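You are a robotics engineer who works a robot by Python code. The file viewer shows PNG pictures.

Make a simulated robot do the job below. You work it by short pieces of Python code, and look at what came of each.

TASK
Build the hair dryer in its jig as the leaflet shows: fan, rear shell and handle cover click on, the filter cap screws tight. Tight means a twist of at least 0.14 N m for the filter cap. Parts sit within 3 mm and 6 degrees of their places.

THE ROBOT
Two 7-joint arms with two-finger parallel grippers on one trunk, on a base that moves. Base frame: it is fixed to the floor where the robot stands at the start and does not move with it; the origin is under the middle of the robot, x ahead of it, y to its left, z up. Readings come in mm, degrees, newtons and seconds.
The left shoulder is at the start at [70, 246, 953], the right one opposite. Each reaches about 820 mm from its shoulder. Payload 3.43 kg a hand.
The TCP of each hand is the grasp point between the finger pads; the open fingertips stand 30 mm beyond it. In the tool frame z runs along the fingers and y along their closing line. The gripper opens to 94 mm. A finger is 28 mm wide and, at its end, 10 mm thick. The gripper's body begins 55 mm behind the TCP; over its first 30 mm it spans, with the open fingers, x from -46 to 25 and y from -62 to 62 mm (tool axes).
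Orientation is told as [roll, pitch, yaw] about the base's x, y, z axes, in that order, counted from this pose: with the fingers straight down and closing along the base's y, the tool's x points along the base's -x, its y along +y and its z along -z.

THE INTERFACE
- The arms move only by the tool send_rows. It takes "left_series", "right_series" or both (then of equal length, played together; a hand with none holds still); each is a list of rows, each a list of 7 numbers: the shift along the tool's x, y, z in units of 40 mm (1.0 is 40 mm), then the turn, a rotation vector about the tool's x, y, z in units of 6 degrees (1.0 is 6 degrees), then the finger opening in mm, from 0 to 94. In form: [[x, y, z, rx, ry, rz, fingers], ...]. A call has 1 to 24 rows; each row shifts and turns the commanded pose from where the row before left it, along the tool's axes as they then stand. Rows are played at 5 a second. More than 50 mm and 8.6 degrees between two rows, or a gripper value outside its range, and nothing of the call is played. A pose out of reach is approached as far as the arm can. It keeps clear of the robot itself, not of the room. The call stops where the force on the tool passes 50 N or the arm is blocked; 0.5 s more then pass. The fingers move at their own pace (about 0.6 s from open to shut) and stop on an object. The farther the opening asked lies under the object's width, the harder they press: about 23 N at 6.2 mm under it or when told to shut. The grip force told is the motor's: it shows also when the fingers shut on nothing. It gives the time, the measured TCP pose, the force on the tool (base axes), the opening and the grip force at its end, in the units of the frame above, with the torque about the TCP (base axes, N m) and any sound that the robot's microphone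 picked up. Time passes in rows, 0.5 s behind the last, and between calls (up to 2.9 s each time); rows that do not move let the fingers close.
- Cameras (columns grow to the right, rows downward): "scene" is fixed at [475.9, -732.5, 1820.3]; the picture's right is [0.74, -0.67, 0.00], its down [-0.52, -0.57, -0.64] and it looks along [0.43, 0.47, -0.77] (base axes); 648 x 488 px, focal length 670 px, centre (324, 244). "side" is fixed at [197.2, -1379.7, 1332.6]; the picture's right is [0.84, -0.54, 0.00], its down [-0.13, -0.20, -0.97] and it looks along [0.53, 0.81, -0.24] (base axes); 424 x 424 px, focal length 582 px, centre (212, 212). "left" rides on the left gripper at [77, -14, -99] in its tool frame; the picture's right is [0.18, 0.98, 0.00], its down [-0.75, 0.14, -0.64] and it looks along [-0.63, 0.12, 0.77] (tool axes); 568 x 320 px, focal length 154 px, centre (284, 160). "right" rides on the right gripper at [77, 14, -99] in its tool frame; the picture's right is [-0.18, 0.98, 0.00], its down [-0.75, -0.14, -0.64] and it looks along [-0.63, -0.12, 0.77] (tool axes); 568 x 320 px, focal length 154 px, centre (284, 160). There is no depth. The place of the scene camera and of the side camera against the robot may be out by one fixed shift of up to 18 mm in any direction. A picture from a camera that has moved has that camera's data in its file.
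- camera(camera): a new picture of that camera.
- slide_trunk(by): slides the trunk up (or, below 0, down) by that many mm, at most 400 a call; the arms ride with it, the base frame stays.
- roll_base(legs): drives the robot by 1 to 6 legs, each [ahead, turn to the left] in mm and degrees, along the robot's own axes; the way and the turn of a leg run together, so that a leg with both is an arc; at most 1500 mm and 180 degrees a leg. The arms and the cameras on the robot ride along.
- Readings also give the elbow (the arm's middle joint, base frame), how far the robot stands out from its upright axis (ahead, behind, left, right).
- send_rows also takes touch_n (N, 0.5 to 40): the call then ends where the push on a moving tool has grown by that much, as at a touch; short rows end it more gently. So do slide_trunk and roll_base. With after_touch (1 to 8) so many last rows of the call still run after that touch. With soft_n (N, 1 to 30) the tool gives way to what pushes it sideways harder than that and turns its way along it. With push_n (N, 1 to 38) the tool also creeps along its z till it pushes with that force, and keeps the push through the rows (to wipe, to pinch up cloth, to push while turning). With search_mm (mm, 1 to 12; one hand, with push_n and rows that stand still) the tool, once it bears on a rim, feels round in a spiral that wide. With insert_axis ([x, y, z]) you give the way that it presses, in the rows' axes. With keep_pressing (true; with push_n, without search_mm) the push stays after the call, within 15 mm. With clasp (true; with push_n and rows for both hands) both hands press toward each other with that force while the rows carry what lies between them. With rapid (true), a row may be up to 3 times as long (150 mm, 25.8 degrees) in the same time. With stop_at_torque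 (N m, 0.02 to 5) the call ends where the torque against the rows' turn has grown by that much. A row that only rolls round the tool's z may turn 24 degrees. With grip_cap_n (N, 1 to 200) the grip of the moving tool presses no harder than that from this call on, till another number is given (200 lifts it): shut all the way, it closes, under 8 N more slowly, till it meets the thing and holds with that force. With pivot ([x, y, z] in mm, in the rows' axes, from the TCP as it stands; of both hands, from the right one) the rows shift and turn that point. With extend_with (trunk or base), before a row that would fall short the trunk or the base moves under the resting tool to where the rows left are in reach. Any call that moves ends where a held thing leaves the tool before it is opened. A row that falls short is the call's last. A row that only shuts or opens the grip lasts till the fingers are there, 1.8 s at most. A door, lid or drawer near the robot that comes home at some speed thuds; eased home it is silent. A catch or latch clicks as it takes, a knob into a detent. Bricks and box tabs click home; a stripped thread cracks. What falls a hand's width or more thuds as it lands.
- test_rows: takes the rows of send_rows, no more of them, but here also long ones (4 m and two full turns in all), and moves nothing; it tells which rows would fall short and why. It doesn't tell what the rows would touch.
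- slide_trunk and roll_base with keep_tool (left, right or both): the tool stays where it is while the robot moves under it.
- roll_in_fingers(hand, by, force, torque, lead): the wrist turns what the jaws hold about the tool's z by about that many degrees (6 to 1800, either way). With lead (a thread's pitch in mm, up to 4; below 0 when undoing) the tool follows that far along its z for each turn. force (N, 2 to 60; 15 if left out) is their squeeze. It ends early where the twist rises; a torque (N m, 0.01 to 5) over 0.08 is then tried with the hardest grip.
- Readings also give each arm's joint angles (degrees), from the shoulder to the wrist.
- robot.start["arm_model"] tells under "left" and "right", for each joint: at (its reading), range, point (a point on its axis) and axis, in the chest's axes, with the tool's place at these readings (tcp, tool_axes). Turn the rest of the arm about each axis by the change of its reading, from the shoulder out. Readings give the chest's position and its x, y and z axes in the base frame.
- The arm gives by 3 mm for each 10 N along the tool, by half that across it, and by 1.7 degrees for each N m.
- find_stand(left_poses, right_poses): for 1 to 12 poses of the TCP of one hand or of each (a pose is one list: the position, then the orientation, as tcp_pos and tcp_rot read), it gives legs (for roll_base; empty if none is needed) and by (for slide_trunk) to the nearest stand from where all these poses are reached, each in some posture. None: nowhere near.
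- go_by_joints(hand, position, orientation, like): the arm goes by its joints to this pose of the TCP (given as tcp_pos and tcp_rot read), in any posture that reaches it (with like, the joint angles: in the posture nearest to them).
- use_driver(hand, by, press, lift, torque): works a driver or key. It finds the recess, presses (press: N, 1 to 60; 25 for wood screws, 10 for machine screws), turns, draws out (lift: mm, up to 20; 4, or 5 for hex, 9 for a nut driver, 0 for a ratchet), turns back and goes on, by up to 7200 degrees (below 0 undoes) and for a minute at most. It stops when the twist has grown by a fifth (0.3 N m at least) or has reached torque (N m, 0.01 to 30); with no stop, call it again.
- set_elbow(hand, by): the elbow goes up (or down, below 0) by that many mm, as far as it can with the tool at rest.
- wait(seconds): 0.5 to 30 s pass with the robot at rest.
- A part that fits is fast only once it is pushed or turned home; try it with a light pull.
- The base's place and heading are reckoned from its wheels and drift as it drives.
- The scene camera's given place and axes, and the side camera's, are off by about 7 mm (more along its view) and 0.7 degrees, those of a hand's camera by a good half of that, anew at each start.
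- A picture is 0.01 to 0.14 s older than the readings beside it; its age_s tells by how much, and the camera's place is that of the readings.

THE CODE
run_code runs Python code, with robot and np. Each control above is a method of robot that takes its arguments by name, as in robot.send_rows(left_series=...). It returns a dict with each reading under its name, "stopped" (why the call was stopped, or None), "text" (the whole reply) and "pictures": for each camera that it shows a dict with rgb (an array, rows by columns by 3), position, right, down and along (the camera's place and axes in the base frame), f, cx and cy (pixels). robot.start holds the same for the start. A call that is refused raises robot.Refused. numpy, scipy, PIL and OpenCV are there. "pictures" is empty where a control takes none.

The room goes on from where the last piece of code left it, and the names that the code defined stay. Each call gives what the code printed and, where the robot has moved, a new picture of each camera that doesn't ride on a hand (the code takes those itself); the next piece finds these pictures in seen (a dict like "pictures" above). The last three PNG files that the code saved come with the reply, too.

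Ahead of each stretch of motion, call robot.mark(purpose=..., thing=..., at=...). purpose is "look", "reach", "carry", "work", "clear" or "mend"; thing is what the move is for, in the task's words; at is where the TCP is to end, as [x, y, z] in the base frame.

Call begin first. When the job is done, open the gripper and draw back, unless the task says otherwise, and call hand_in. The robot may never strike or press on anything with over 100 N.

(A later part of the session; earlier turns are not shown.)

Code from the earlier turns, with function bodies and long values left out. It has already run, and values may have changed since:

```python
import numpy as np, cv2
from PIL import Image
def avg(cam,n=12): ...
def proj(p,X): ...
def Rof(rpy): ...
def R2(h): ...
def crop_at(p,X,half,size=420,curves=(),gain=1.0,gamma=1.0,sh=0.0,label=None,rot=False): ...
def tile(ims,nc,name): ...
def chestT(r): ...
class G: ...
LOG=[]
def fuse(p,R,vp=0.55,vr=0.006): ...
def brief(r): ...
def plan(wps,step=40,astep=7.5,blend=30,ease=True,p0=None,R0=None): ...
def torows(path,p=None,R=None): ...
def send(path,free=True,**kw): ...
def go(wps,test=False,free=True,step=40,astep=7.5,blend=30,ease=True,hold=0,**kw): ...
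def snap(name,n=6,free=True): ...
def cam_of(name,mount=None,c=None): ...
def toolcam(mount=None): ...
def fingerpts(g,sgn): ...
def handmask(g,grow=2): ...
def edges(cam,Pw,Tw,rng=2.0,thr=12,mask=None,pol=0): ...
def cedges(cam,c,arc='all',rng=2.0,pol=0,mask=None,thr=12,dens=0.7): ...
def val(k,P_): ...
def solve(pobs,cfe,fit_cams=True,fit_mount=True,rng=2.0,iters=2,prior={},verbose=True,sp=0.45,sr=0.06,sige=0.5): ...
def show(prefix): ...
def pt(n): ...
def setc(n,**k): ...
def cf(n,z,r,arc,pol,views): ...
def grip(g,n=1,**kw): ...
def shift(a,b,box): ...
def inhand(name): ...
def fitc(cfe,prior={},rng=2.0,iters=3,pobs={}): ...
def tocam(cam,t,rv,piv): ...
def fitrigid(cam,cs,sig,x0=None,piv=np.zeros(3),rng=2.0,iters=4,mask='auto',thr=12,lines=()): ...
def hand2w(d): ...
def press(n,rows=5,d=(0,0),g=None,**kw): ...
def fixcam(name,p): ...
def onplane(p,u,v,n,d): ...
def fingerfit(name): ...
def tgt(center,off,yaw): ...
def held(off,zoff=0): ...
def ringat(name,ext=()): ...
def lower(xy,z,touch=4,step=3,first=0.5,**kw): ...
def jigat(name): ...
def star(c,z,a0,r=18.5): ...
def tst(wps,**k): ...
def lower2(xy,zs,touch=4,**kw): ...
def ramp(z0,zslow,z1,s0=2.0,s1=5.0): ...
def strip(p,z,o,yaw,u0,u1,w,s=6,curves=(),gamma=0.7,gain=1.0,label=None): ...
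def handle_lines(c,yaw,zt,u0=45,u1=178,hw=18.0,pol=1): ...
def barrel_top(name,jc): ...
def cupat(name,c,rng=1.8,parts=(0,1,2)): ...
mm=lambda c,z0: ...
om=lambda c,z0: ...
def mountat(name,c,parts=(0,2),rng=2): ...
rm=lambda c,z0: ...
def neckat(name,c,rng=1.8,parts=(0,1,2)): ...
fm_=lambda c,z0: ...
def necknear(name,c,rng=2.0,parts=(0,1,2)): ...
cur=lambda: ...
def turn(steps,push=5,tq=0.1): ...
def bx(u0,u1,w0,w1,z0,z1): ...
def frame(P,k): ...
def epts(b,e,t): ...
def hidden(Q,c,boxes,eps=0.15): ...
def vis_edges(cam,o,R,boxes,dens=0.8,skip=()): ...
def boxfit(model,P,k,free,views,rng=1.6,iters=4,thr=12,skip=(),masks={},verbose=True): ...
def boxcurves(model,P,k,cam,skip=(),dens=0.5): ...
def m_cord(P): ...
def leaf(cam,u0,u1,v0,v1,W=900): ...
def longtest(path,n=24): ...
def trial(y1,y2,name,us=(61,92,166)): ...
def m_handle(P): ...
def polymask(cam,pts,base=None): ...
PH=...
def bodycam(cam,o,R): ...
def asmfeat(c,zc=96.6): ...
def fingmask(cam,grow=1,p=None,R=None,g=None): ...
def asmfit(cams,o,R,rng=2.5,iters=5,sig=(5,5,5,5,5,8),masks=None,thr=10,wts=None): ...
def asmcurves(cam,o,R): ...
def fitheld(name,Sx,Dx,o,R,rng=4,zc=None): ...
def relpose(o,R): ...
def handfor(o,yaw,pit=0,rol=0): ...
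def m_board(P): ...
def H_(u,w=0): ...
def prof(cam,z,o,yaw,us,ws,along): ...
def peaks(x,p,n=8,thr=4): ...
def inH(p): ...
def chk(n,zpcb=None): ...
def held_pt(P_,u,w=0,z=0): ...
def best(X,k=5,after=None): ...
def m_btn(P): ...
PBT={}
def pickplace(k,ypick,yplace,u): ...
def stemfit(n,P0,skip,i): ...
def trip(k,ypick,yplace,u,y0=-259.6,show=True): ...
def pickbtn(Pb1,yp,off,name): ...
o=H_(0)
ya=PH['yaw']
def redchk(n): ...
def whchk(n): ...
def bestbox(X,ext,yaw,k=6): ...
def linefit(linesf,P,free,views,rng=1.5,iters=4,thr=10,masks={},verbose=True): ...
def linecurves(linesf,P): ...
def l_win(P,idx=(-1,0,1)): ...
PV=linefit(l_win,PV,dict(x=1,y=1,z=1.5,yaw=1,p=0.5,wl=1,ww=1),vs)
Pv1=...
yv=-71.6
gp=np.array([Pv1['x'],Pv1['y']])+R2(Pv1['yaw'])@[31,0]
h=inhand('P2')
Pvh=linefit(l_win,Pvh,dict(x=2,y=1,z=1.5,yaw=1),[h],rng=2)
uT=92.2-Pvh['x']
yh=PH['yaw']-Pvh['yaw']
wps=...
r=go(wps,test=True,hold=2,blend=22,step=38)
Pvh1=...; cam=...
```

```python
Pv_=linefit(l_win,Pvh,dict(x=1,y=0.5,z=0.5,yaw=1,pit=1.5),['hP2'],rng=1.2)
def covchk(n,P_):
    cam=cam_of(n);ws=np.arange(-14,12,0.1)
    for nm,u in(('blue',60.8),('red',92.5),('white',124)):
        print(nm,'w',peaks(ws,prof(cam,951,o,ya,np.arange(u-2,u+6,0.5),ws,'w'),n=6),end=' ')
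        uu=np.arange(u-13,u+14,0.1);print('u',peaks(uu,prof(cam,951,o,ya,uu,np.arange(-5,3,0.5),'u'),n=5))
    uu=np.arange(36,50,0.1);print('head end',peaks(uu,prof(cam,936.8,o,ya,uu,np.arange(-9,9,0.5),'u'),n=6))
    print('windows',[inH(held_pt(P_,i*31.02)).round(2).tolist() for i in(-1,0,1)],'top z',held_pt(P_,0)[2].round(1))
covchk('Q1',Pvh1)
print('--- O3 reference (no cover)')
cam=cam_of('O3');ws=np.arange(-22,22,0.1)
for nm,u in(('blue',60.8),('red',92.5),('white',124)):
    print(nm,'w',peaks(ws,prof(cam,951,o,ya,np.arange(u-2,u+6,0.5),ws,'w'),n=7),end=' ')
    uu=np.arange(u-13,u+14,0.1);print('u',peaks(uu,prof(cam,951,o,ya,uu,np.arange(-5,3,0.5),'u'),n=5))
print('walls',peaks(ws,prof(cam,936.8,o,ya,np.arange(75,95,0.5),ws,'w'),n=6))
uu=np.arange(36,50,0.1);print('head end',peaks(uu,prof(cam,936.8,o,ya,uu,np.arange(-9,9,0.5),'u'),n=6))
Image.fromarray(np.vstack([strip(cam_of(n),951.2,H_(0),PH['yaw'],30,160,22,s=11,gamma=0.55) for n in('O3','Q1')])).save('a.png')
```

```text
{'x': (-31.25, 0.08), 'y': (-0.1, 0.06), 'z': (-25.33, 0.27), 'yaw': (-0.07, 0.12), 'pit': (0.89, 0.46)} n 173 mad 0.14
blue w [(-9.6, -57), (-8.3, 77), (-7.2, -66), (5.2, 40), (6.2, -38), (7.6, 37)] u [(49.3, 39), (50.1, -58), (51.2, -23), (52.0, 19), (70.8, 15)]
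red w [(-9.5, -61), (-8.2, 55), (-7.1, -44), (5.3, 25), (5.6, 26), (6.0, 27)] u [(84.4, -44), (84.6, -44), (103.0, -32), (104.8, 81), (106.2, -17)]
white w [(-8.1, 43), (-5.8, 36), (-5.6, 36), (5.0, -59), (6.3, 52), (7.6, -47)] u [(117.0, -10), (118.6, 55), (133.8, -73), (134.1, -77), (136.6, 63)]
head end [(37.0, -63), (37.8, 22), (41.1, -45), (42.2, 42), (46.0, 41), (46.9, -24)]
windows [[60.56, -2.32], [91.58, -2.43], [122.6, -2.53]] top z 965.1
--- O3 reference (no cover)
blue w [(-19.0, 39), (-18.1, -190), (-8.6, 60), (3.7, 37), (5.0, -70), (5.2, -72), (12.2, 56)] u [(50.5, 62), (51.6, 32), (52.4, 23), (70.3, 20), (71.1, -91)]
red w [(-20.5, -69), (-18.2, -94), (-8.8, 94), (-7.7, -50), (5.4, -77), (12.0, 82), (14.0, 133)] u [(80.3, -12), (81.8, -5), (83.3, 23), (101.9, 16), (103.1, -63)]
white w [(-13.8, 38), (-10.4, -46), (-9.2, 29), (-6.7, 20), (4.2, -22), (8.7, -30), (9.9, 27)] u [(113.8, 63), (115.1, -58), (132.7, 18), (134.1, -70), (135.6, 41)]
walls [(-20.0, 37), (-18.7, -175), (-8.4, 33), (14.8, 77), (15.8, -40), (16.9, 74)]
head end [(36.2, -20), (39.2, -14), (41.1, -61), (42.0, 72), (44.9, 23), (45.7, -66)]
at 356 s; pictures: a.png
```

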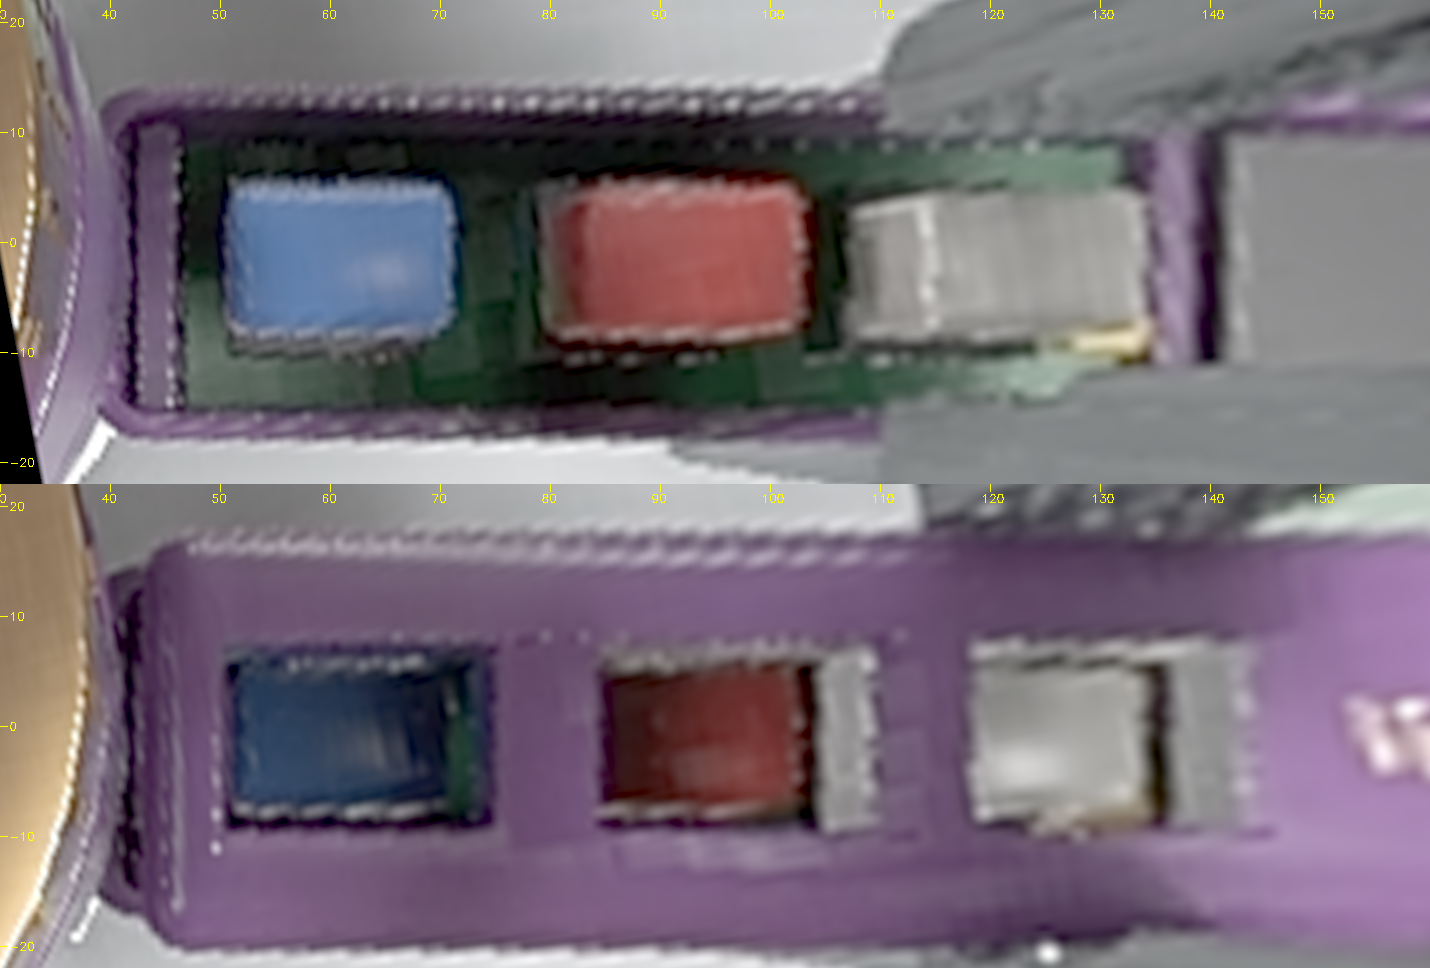

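```python
xy=G.p[:2]+R2(PH['yaw'])@[0.4,1.8];Rg=G.R.copy()
r=send([(np.r_[xy,z],Rg,0) for z in (989.2,987.5,986,984.5,983,981,979,977,975,973.5,972.3,971.2,970.2,969.2,968.2,967.2)],touch_n=2.5,free=False)
print([l for l in r['text'].split('\n') if 'sound' in l or 'heard' in l or 'click' in l])
snap('Q2',free=False);cam=cam_of('Q2')
Pvh2=linefit(l_win,Pvh1,dict(x=1,y=0.5,z=0.5,yaw=1,pit=1.5),[inhand('Q2')],rng=1.2)
covchk('Q2',Pvh1)
Image.fromarray(np.vstack([strip(cam,951.2,H_(0),PH['yaw'],30,160,24,s=11,gamma=0.55)])).save('a.png')
S4=fixcam('S',avg('scene',8));D4=fixcam('D',avg('side',8))
tile([crop_at(S4,[*H_(115),940],80,700,gamma=0.6),crop_at(D4,[*H_(115),940],65,700,gamma=0.6)],2,'b.png')
```

```text
t 359.0 stop stopped in row 14 (left hand): the force on the tool changed by as much as was asked; the commanded pose now lies on the row's line, as far along as the tool got | tcp [815.6, -403.9, 972.3] [0.0, -0.2, -79.3] | est [ 815.6 -403.9  972.3] [ -0.   -0.2 -79.3] | F [0.4, -0.1, -1.8] T [-0.06, -0.04, -0.03] | w 34.9 gf 22.8 | q [66.1, 49.8, 114.3, 82.4, -68.3, -114.0, 47.8] elb [783.9, -68.5, 1148.8] chest 1222.3
  >> left joints allow a turn about the tool's z of: [220.0, -130.0]
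  >> heard: snap
  >> stops so far: 1, the hardest at 58 N
  >> stopped in row 14 (left hand): the force on the tool changed by as much as was asked; the commanded pose now lies on the row's line, as far along as the tool got
['heard: snap']
Q2 cam-based tcp [ 816.8 -403.6  971.2] [  0.05  -0.21 -79.24] est [ 815.6 -403.9  972.3]
{'x': (-31.35, 0.09), 'y': (0.09, 0.06), 'z': (-24.97, 0.32), 'yaw': (-0.02, 0.12), 'pit': (2.05, 0.63)} n 141 mad 0.22
blue w [(-9.6, -36), (-8.7, 74), (3.5, 37), (4.8, -82), (5.0, -83), (6.2, 35)] u [(49.0, 42), (49.7, -83), (50.5, 57), (52.3, 32), (71.8, -59)]
red w [(-13.4, -9), (-9.7, -14), (-8.6, 53), (-7.5, -18), (3.5, 17), (5.2, -37)] u [(79.7, 8), (80.7, -18), (84.1, 24), (102.5, 12), (103.7, -46)]
white w [(-9.6, -31), (-8.3, 55), (-6.7, 23), (3.6, -30), (4.9, 36), (6.2, -93)] u [(114.6, 61), (115.8, -29), (133.5, 30), (135.1, -96), (136.8, 16)]
head end [(36.5, -81), (37.4, 42), (41.4, -56), (43.4, 37), (46.3, 42), (49.7, 36)]
windows [[61.1, -1.27], [92.12, -1.35], [123.14, -1.42]] top z 947.0
at 359 s; pictures: scene, side, a.png, b.png
```

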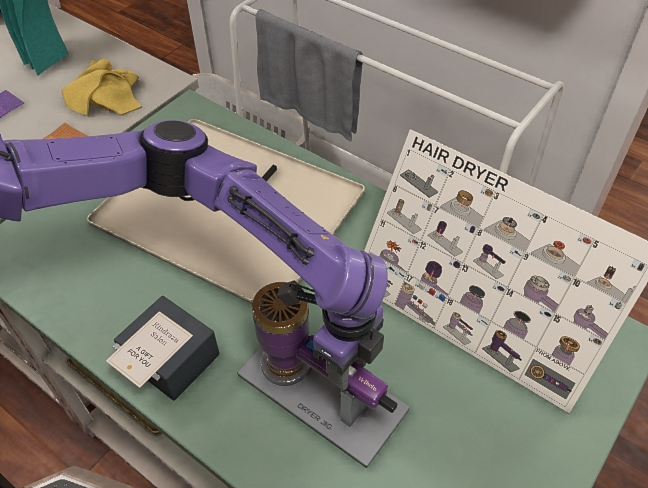

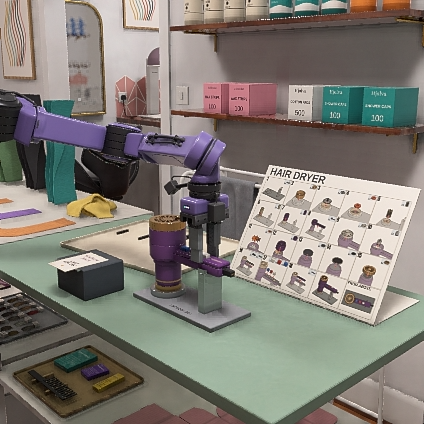

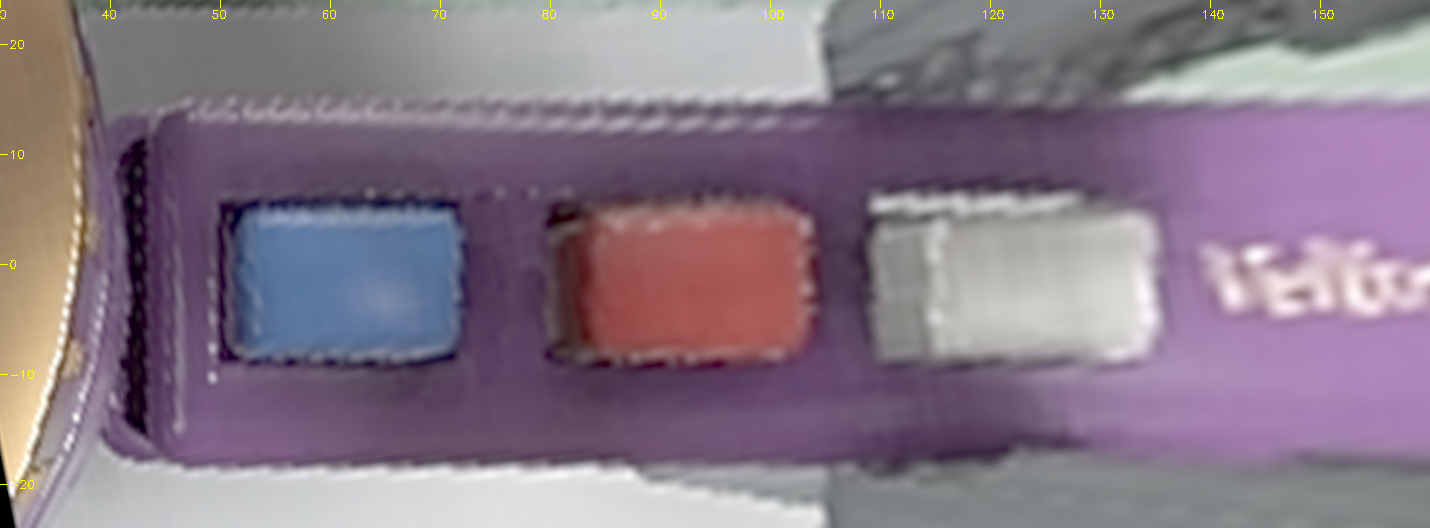

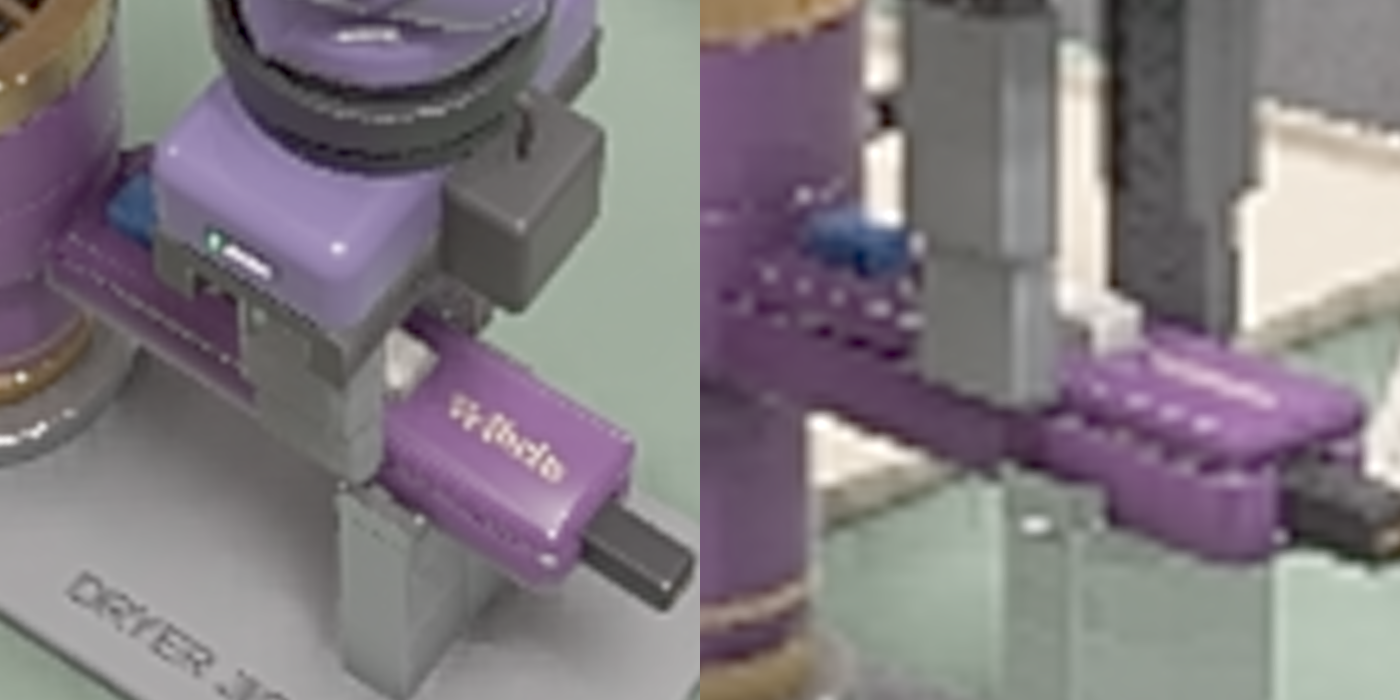

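```python
robot.mark(purpose='work',thing='handle cover',at=[float(G.p[0]),float(G.p[1]),970.0])
Dpre=D4
r=press(12,rows=5,free=False)
print([l for l in r['text'].split('\n') if 'sound' in l or 'heard' in l or 'click' in l])
snap('Q3',free=False)
Pvh3=linefit(l_win,Pvh2,dict(x=1,y=0.5,z=0.7,yaw=1,pit=1.5),[inhand('Q3')],rng=1.2)
S5=fixcam('S',avg('scene',8));D5=fixcam('D',avg('side',12))
tile([crop_at(Dpre,[*H_(125),937],65,800,gamma=0.6),crop_at(D5,[*H_(125),937],65,800,gamma=0.6)],2,'b.png')
```

```text
t 360.1 stop None | tcp [815.4, -404.0, 972.2] [0.2, -0.3, -79.4] | est [ 815.4 -404.   972.2] [  0.2  -0.3 -79.4] | F [1.1, 1.2, 11.0] T [0.14, 0.01, 0.0] | w 34.9 gf 23.0 | q [66.3, 49.6, 113.9, 81.8, -68.4, -113.7, 47.4] elb [785.8, -70.0, 1152.4] chest 1223.5
  >> left joints allow a turn about the tool's z of: [220.0, -130.0]
  >> stops so far: 1, the hardest at 58 N
[]
Q3 cam-based tcp [ 816.6 -403.7  971. ] [  0.15  -0.23 -79.24] est [ 815.4 -404.   972.2]
{'x': (-31.41, 0.1), 'y': (0.08, 0.06), 'z': (-24.72, 0.36), 'yaw': (0.03, 0.11), 'pit': (2.37, 0.65)} n 140 mad 0.21
at 360 s; pictures: scene, side, b.png
```

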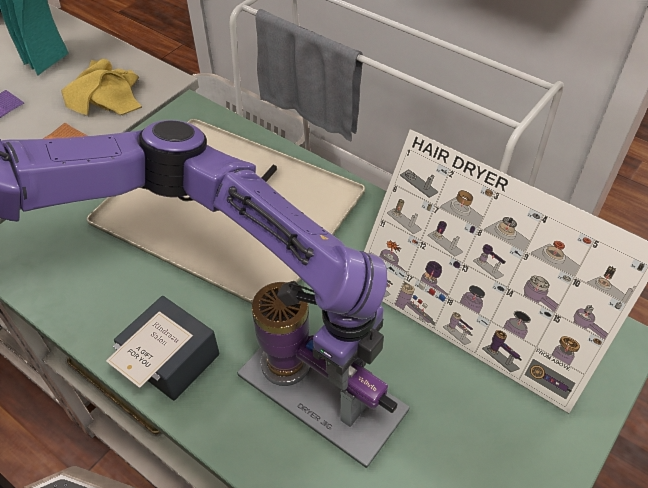

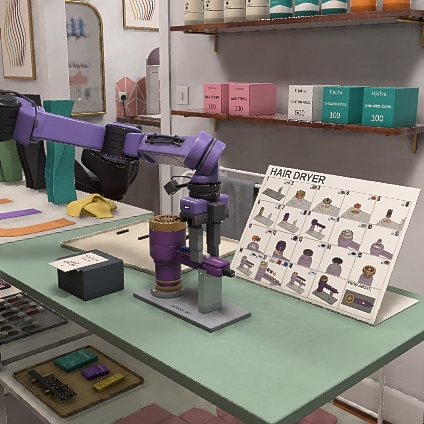

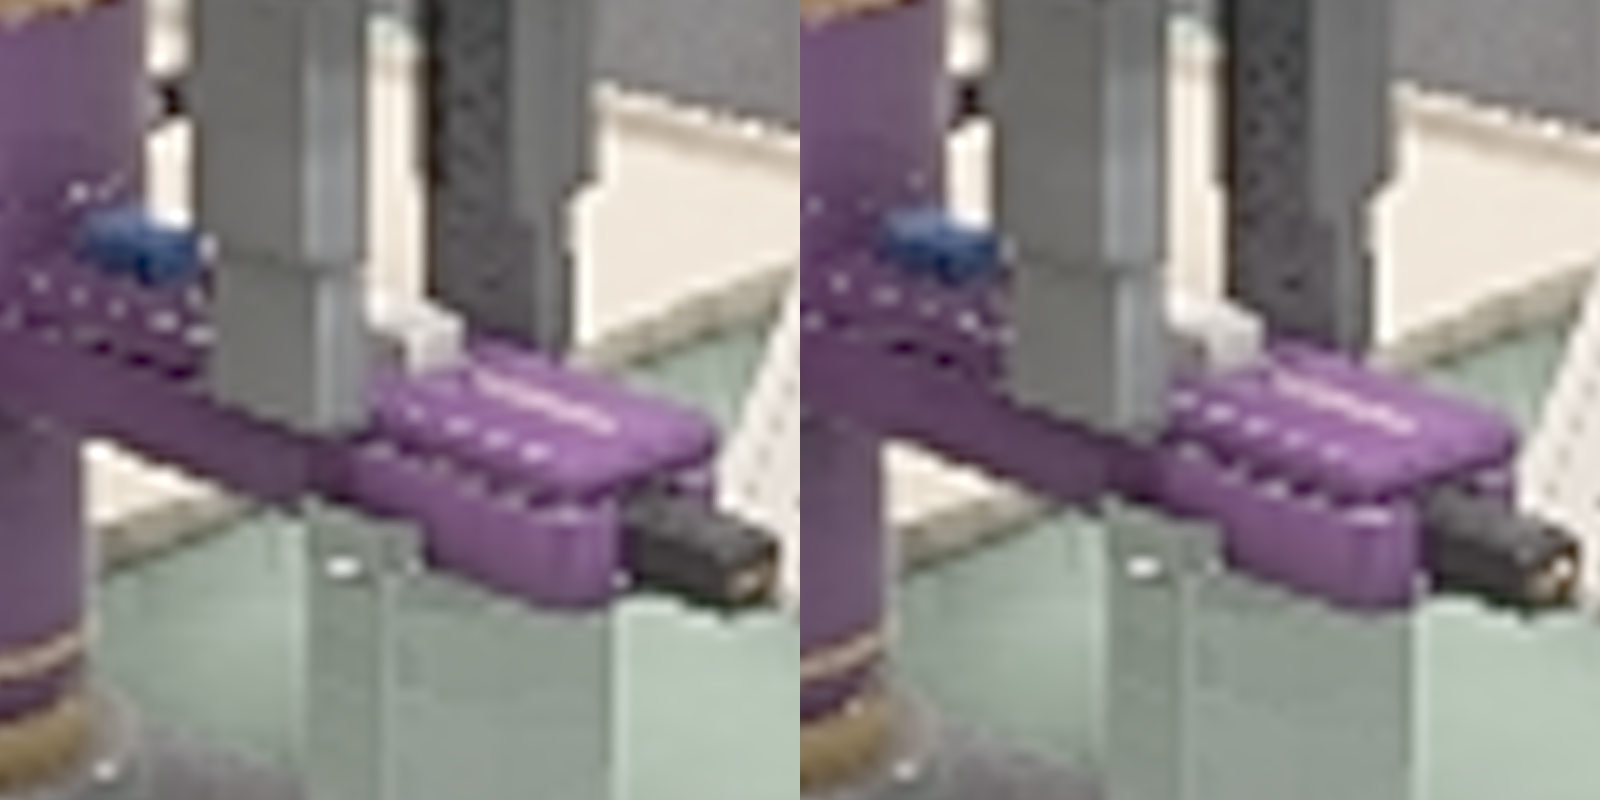

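```python
import inspect
for e in LOG[-5:]:
    r=e['r']; print(e['cmd'][0].round(1), e['kw'], r['text'][:700]); print()
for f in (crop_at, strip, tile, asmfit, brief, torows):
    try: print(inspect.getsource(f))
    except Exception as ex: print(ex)
Sa=fixcam('S',avg('scene',8)); Da=fixcam('D',avg('side',8))
```

```text
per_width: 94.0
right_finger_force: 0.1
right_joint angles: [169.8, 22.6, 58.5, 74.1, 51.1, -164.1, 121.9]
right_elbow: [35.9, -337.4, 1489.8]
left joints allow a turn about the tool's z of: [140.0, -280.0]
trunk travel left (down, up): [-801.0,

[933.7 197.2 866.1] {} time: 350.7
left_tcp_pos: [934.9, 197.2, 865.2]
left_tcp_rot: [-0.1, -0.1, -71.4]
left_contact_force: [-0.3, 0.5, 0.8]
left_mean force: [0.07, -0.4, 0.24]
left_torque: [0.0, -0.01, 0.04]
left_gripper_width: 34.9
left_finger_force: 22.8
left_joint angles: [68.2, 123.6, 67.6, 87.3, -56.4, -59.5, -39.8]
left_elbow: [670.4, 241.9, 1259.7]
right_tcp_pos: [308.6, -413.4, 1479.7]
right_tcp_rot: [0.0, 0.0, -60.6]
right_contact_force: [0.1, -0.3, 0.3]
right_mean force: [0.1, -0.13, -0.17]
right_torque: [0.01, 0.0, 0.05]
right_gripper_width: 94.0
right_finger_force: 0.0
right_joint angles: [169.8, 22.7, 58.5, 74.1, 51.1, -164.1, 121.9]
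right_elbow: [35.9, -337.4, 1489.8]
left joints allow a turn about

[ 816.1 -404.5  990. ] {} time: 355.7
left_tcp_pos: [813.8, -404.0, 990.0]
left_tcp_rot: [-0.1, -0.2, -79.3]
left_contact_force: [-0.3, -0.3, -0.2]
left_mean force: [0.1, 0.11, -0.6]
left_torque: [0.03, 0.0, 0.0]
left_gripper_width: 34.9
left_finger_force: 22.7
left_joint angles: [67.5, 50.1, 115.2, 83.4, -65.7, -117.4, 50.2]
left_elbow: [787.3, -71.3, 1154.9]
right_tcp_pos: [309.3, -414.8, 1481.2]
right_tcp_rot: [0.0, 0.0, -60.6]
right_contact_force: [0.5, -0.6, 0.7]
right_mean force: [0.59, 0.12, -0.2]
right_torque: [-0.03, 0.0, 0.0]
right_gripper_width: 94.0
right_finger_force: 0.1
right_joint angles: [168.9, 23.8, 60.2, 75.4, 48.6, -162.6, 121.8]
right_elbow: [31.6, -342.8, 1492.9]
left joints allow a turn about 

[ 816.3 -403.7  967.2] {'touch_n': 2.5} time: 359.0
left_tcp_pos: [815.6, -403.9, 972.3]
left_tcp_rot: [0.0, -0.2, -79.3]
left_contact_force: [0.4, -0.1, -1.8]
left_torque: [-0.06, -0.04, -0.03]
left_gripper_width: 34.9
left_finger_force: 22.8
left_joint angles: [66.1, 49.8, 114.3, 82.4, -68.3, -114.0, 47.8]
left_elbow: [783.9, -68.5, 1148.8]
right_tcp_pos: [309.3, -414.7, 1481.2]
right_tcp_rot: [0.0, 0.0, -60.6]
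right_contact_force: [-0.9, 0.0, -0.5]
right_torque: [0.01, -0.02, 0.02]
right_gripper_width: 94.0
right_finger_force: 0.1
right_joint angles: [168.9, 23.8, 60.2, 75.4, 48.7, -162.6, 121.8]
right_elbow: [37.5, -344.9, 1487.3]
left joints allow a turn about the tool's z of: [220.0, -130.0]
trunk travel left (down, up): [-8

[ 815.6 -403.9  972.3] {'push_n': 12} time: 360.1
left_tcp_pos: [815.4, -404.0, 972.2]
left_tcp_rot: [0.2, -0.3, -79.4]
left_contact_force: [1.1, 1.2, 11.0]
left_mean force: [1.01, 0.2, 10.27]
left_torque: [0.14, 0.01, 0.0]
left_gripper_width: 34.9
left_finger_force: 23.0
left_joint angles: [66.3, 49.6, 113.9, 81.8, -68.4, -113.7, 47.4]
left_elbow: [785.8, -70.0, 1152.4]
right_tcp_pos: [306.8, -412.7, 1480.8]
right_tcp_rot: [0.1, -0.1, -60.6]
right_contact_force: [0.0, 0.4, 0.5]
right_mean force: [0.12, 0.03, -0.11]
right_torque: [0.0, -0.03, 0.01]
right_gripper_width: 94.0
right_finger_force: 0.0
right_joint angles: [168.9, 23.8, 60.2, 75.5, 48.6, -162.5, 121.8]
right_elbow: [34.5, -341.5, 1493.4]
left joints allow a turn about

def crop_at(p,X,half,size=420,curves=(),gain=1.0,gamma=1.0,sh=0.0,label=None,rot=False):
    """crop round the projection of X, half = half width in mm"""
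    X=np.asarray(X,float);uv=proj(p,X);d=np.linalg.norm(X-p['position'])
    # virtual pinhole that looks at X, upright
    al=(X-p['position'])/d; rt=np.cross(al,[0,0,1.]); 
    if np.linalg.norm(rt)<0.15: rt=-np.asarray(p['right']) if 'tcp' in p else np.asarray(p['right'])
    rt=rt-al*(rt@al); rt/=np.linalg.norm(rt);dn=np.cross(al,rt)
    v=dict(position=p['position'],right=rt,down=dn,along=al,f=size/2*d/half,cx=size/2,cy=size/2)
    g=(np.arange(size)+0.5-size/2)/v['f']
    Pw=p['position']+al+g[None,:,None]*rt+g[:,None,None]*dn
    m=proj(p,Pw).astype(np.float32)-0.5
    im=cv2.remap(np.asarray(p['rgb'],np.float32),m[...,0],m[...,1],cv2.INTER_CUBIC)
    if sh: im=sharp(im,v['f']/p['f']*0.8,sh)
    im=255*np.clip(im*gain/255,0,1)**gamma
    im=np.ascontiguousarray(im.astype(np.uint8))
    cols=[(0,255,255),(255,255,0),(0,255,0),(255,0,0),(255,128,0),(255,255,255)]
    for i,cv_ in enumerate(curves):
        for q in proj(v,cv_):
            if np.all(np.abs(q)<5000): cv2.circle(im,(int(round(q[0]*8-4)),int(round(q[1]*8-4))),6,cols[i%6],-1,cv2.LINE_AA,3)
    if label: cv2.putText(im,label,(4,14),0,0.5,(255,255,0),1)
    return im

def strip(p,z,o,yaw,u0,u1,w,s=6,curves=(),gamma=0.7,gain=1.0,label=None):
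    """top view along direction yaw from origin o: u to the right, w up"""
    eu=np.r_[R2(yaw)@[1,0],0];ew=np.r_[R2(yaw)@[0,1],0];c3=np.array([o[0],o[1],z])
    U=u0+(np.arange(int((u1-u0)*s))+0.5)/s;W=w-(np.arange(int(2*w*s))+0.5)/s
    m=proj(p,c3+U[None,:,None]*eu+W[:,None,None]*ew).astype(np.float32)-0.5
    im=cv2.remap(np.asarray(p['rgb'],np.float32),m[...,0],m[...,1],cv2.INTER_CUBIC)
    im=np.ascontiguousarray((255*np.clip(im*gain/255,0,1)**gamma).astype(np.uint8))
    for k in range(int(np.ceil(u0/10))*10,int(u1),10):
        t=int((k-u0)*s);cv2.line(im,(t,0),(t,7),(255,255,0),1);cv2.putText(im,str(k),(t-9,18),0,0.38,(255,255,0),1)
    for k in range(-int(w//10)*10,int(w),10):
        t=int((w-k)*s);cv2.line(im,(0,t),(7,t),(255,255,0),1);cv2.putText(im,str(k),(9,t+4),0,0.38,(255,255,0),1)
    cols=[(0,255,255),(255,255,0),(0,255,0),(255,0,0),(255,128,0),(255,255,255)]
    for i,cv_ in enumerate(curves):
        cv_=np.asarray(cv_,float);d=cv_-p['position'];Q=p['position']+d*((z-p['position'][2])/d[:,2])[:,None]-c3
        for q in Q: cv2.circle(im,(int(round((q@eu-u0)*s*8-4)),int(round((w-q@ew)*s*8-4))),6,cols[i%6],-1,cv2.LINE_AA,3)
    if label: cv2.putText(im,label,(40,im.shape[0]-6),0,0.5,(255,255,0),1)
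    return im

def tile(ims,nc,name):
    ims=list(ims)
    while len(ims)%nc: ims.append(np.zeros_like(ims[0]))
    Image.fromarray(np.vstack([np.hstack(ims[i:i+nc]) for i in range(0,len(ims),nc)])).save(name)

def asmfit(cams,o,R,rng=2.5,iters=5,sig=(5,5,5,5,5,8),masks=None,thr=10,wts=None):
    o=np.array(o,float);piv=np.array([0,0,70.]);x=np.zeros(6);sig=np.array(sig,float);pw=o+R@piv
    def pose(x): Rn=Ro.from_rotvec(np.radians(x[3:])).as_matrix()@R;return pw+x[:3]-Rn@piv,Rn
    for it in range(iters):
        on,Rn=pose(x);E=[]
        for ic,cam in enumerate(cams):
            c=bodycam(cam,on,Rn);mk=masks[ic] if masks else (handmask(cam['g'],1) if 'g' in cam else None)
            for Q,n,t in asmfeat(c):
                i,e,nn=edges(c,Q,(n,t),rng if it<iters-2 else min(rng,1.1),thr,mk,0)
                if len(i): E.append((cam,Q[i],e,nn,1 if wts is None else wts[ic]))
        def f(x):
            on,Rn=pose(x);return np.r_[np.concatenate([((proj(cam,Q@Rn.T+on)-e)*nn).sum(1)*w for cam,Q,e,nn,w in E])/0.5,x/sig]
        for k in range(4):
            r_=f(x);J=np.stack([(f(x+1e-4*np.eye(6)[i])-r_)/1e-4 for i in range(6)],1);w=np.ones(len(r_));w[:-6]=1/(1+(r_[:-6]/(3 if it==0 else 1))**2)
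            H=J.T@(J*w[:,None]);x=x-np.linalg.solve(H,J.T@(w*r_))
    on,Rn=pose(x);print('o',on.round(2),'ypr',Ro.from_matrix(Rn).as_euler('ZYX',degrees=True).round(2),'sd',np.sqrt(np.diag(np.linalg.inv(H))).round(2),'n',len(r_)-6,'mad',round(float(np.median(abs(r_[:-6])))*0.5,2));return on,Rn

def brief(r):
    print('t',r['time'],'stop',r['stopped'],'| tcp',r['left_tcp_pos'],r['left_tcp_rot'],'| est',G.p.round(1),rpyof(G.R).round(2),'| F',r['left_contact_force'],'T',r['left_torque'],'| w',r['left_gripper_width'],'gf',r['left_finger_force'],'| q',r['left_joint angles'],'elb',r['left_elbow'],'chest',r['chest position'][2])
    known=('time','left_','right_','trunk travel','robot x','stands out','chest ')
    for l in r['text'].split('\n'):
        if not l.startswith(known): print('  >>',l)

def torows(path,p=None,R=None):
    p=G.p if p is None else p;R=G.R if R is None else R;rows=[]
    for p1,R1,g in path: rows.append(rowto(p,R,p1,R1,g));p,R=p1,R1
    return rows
at 360 s; pictures: none, as the robot has not moved
```

```python
r=robot.wait(seconds=0.6)
print(r['left_tcp_pos'],r['left_tcp_rot'],r['left_mean force'],r['left_torque'],r['left_gripper_width'])
X=np.r_[H_(90,0)[:2],940]
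Sa=fixcam('S',avg('scene',8)); Da=fixcam('D',avg('side',8))
La=avg('left',6)
tile([crop_at(Da,X,100,600,sh=0.6,gamma=0.8),crop_at(Sa,X,100,600,sh=0.6,gamma=0.8)],2,'a.png')
Image.fromarray(np.asarray(La['rgb']).astype(np.uint8)).resize((1136,640),Image.LANCZOS).save('b.png')
```

```text
[815.4, -404.0, 972.2] [0.1, -0.3, -79.4] [0.8, 0.84, 10.95] [0.11, 0.01, 0.0] 34.9
at 361 s; pictures: scene, side, a.png, b.png
```

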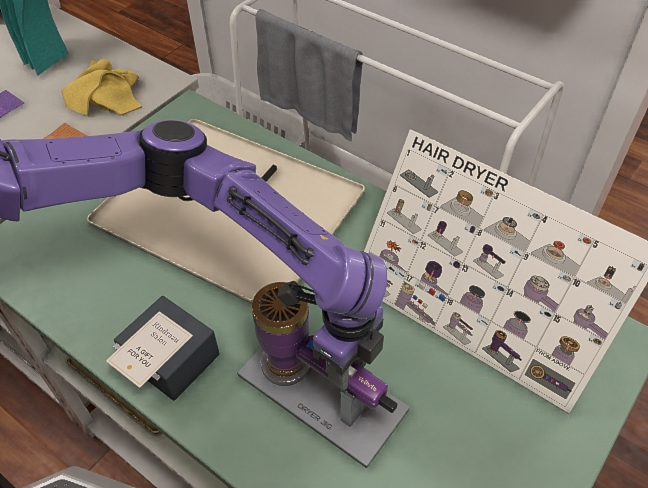

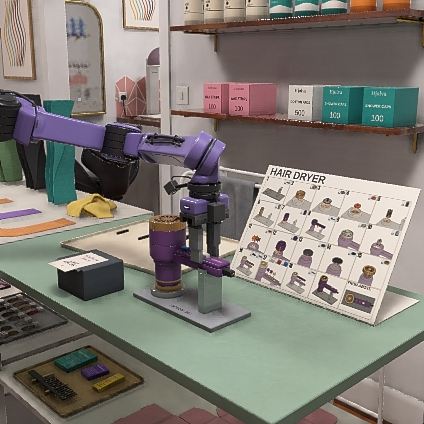

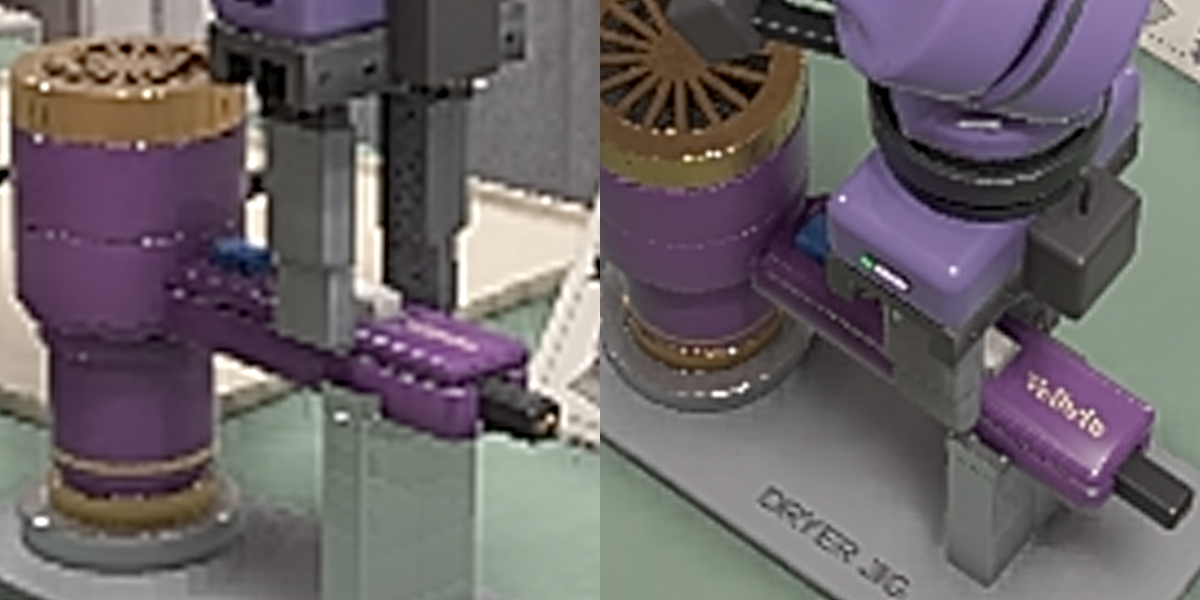

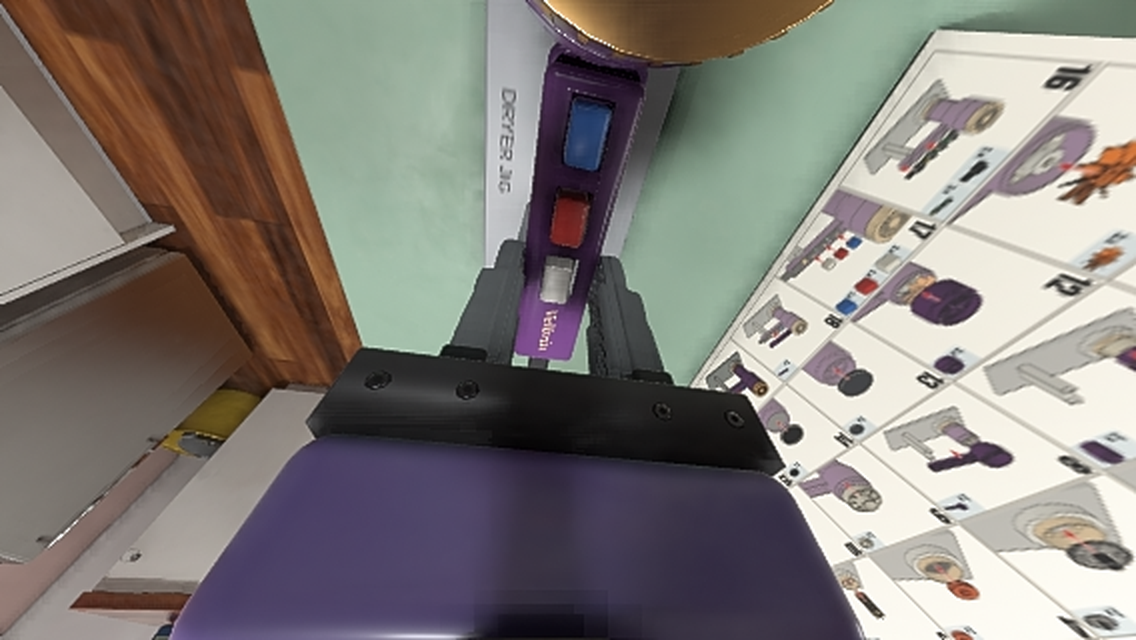

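```python
robot.mark(purpose='work',thing='handle cover',at=[815.4,-404.0,974.0])
def zrow(dz,g=0): return [0,0,-dz/40,0,0,0,g]
r=robot.send_rows(left_series=[zrow(2),zrow(2),zrow(1.5),zrow(0),zrow(0),zrow(0),zrow(0)])
print(r['stopped'],r['left_tcp_pos'],r['left_tcp_rot'],r['left_mean force'],r['left_torque'],r['left_gripper_width'],[l for l in r['text'].split('\n') if 'sound' in l or 'hear' in l])
Sb=fixcam('S',avg('scene',8)); Db=fixcam('D',avg('side',8))
X=np.r_[H_(140,0)[:2],935]
tile([crop_at(Da,X,55,500,sh=0.6,gamma=0.8),crop_at(Db,X,55,500,sh=0.6,gamma=0.8),crop_at(Sa,X,55,500,sh=0.6,gamma=0.8),crop_at(Sb,X,55,500,sh=0.6,gamma=0.8)],2,'a.png')
```

```text
None [815.5, -404.0, 972.2] [0.1, -0.2, -79.4] [-0.18, 0.43, 1.73] [0.0, -0.04, 0.01] 34.9 []
at 362 s; pictures: scene, side, a.png
```

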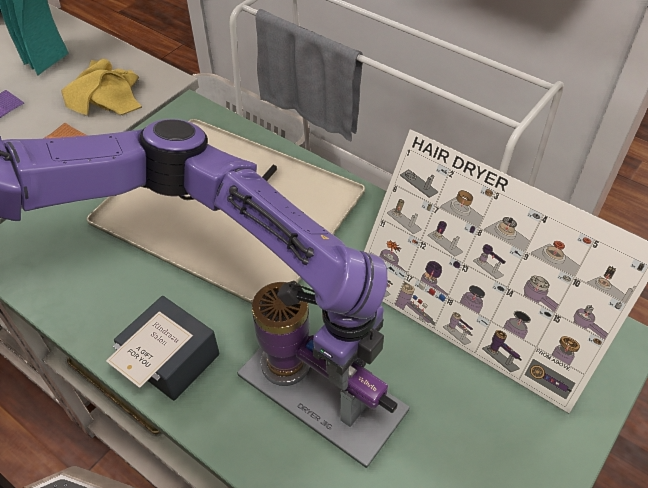

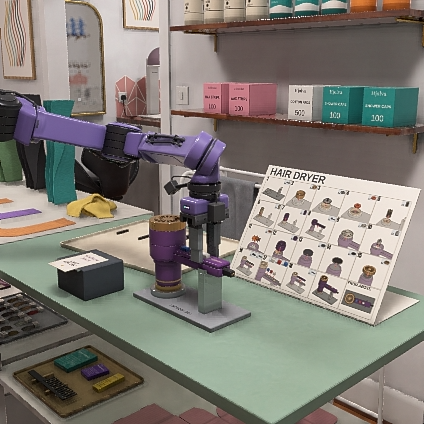

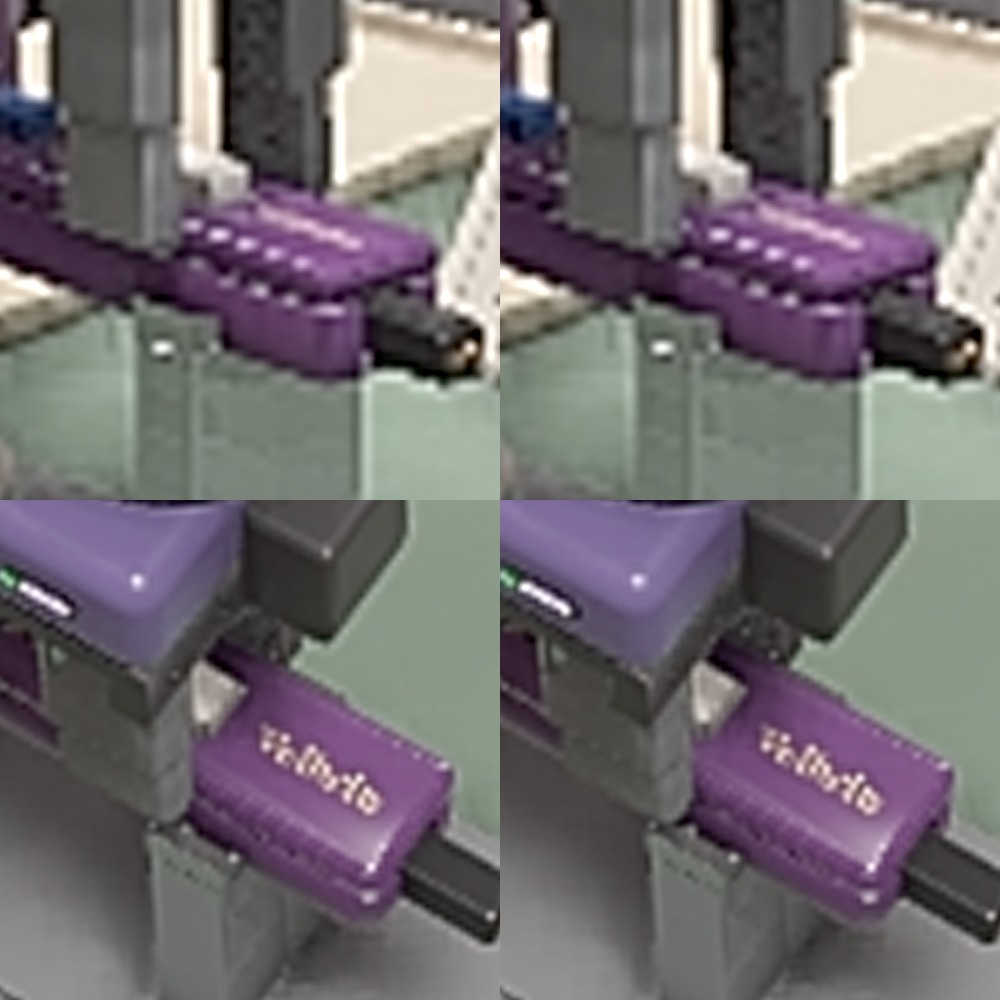

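```python
r=robot.send_rows(left_series=[zrow(2),zrow(1.5),zrow(0),zrow(0),zrow(0),zrow(0)])
print(r['stopped'],r['left_tcp_pos'],r['left_tcp_rot'],r['left_mean force'],r['left_torque'],r['left_gripper_width'],[l for l in r['text'].split('\n') if 'sound' in l or 'hear' in l])
Sc=fixcam('S',avg('scene',8)); Dc=fixcam('D',avg('side',8))
tile([crop_at(Db,X,55,500,sh=0.6,gamma=0.8),crop_at(Dc,X,55,500,sh=0.6,gamma=0.8),crop_at(Sb,X,55,500,sh=0.6,gamma=0.8),crop_at(Sc,X,55,500,sh=0.6,gamma=0.8)],2,'a.png')
def shift(a,b,Xp,hw=5,hh=4):
    uv=proj(a,np.asarray(Xp,float));x,y=int(uv[0]),int(uv[1])
    A=np.asarray(a['rgb'],np.float32);B=np.asarray(b['rgb'],np.float32)
    best=[]
    ys,xs=np.mgrid[y-hh:y+hh+1,x-hw:x+hw+1].astype(np.float32)
    for dy in np.arange(-2,2.01,0.1):
        best.append((np.mean((cv2.remap(B,xs,ys+np.float32(dy),cv2.INTER_CUBIC)-A[y-hh:y+hh+1,x-hw:x+hw+1])**2),dy))
    d=np.linalg.norm(Xp-a['position']); return round(-min(best)[1]*d/a['f'],2)
print('handle lower edge rise mm',shift(Db,Dc,np.r_[H_(165,-17)[:2],922],4,2),'cover top',shift(Db,Dc,np.r_[H_(160,0)[:2],947],5,2),'cord',shift(Db,Dc,np.r_[H_(195,0)[:2],931],3,3))
```

```text
None [816.3, -403.1, 973.2] [0.0, -0.7, -79.4] [-0.33, 0.17, -3.53] [-0.29, -0.05, -0.03] 34.9 []
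handle lower edge rise mm 2.26 cover top 1.65 cord 2.03
at 364 s; pictures: scene, side, a.png
```

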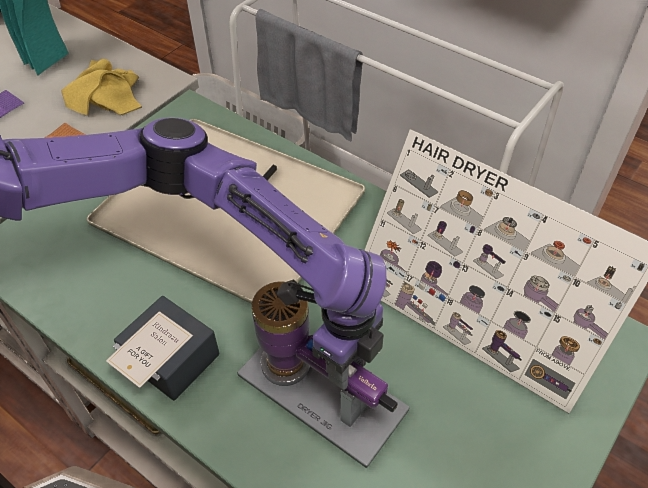

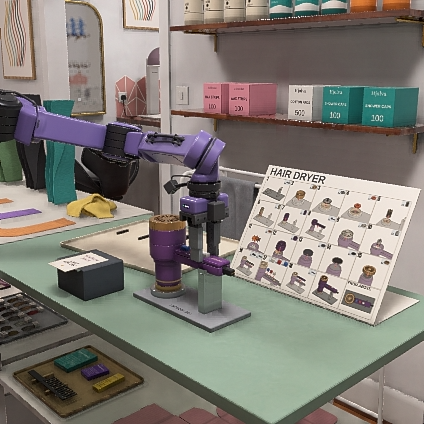

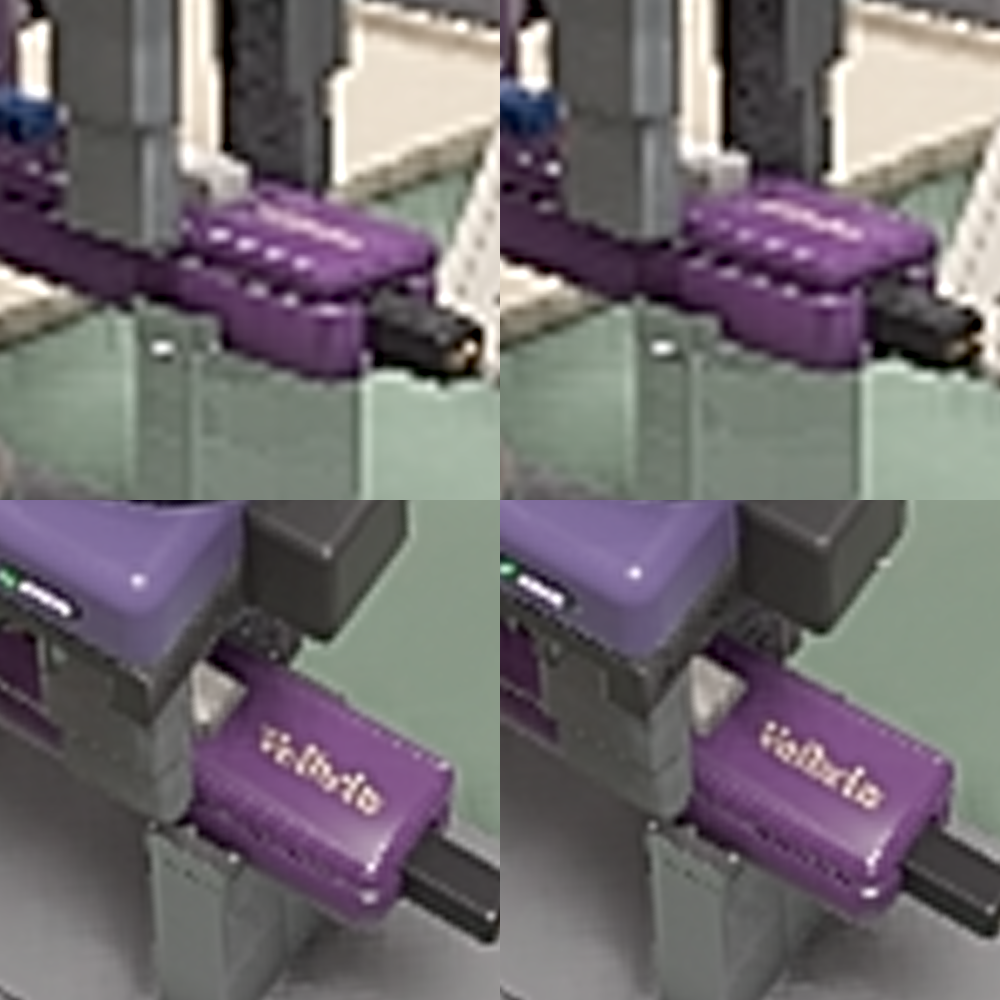

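```python
robot.mark(purpose='clear',thing='handle cover',at=[815.4,-404.0,972.2])
r=robot.send_rows(left_series=[zrow(-2),zrow(-1.5),zrow(0),zrow(0),zrow(0,70)])
print(r['stopped'],r['left_tcp_pos'],r['left_tcp_rot'],r['left_contact_force'],r['left_torque'],r['left_gripper_width'],r['left_finger_force'])
G.p=np.array(r['left_tcp_pos']);G.R=Rof(r['left_tcp_rot']);G.g=70;G.r=r
if r['stopped'] is None and r['left_gripper_width']>60:
    tgt=np.array([770.,-210.,1160.])
    robot.mark(purpose='clear',thing='hair dryer',at=tgt.tolist())
    r=go([(G.p+[0,0,125],None,70),(tgt,None,94)],test=True,blend=40)
```

```text
None [815.1, -404.1, 971.3] [0.1, -0.2, -79.4] [0.0, -0.2, 0.5] [-0.01, 0.01, 0.02] 70.2 0.0
t 367.6 stop None | tcp [769.5, -209.3, 1158.3] [0.0, -0.1, -79.3] | est [ 769.7 -209.6 1159. ] [  0.05  -0.15 -79.35] | F [0.2, -0.8, 0.2] T [-0.01, -0.02, -0.01] | w 94.5 gf 0.1 | q [88.5, 87.3, 113.7, 122.1, -24.2, -139.4, 71.6] elb [783.4, 107.0, 1236.5] chest 1225.9
  >> left joints allow a turn about the tool's z of: [250.0, -100.0]
  >> stops so far: 1, the hardest at 58 N
at 368 s; pictures: scene, side
```

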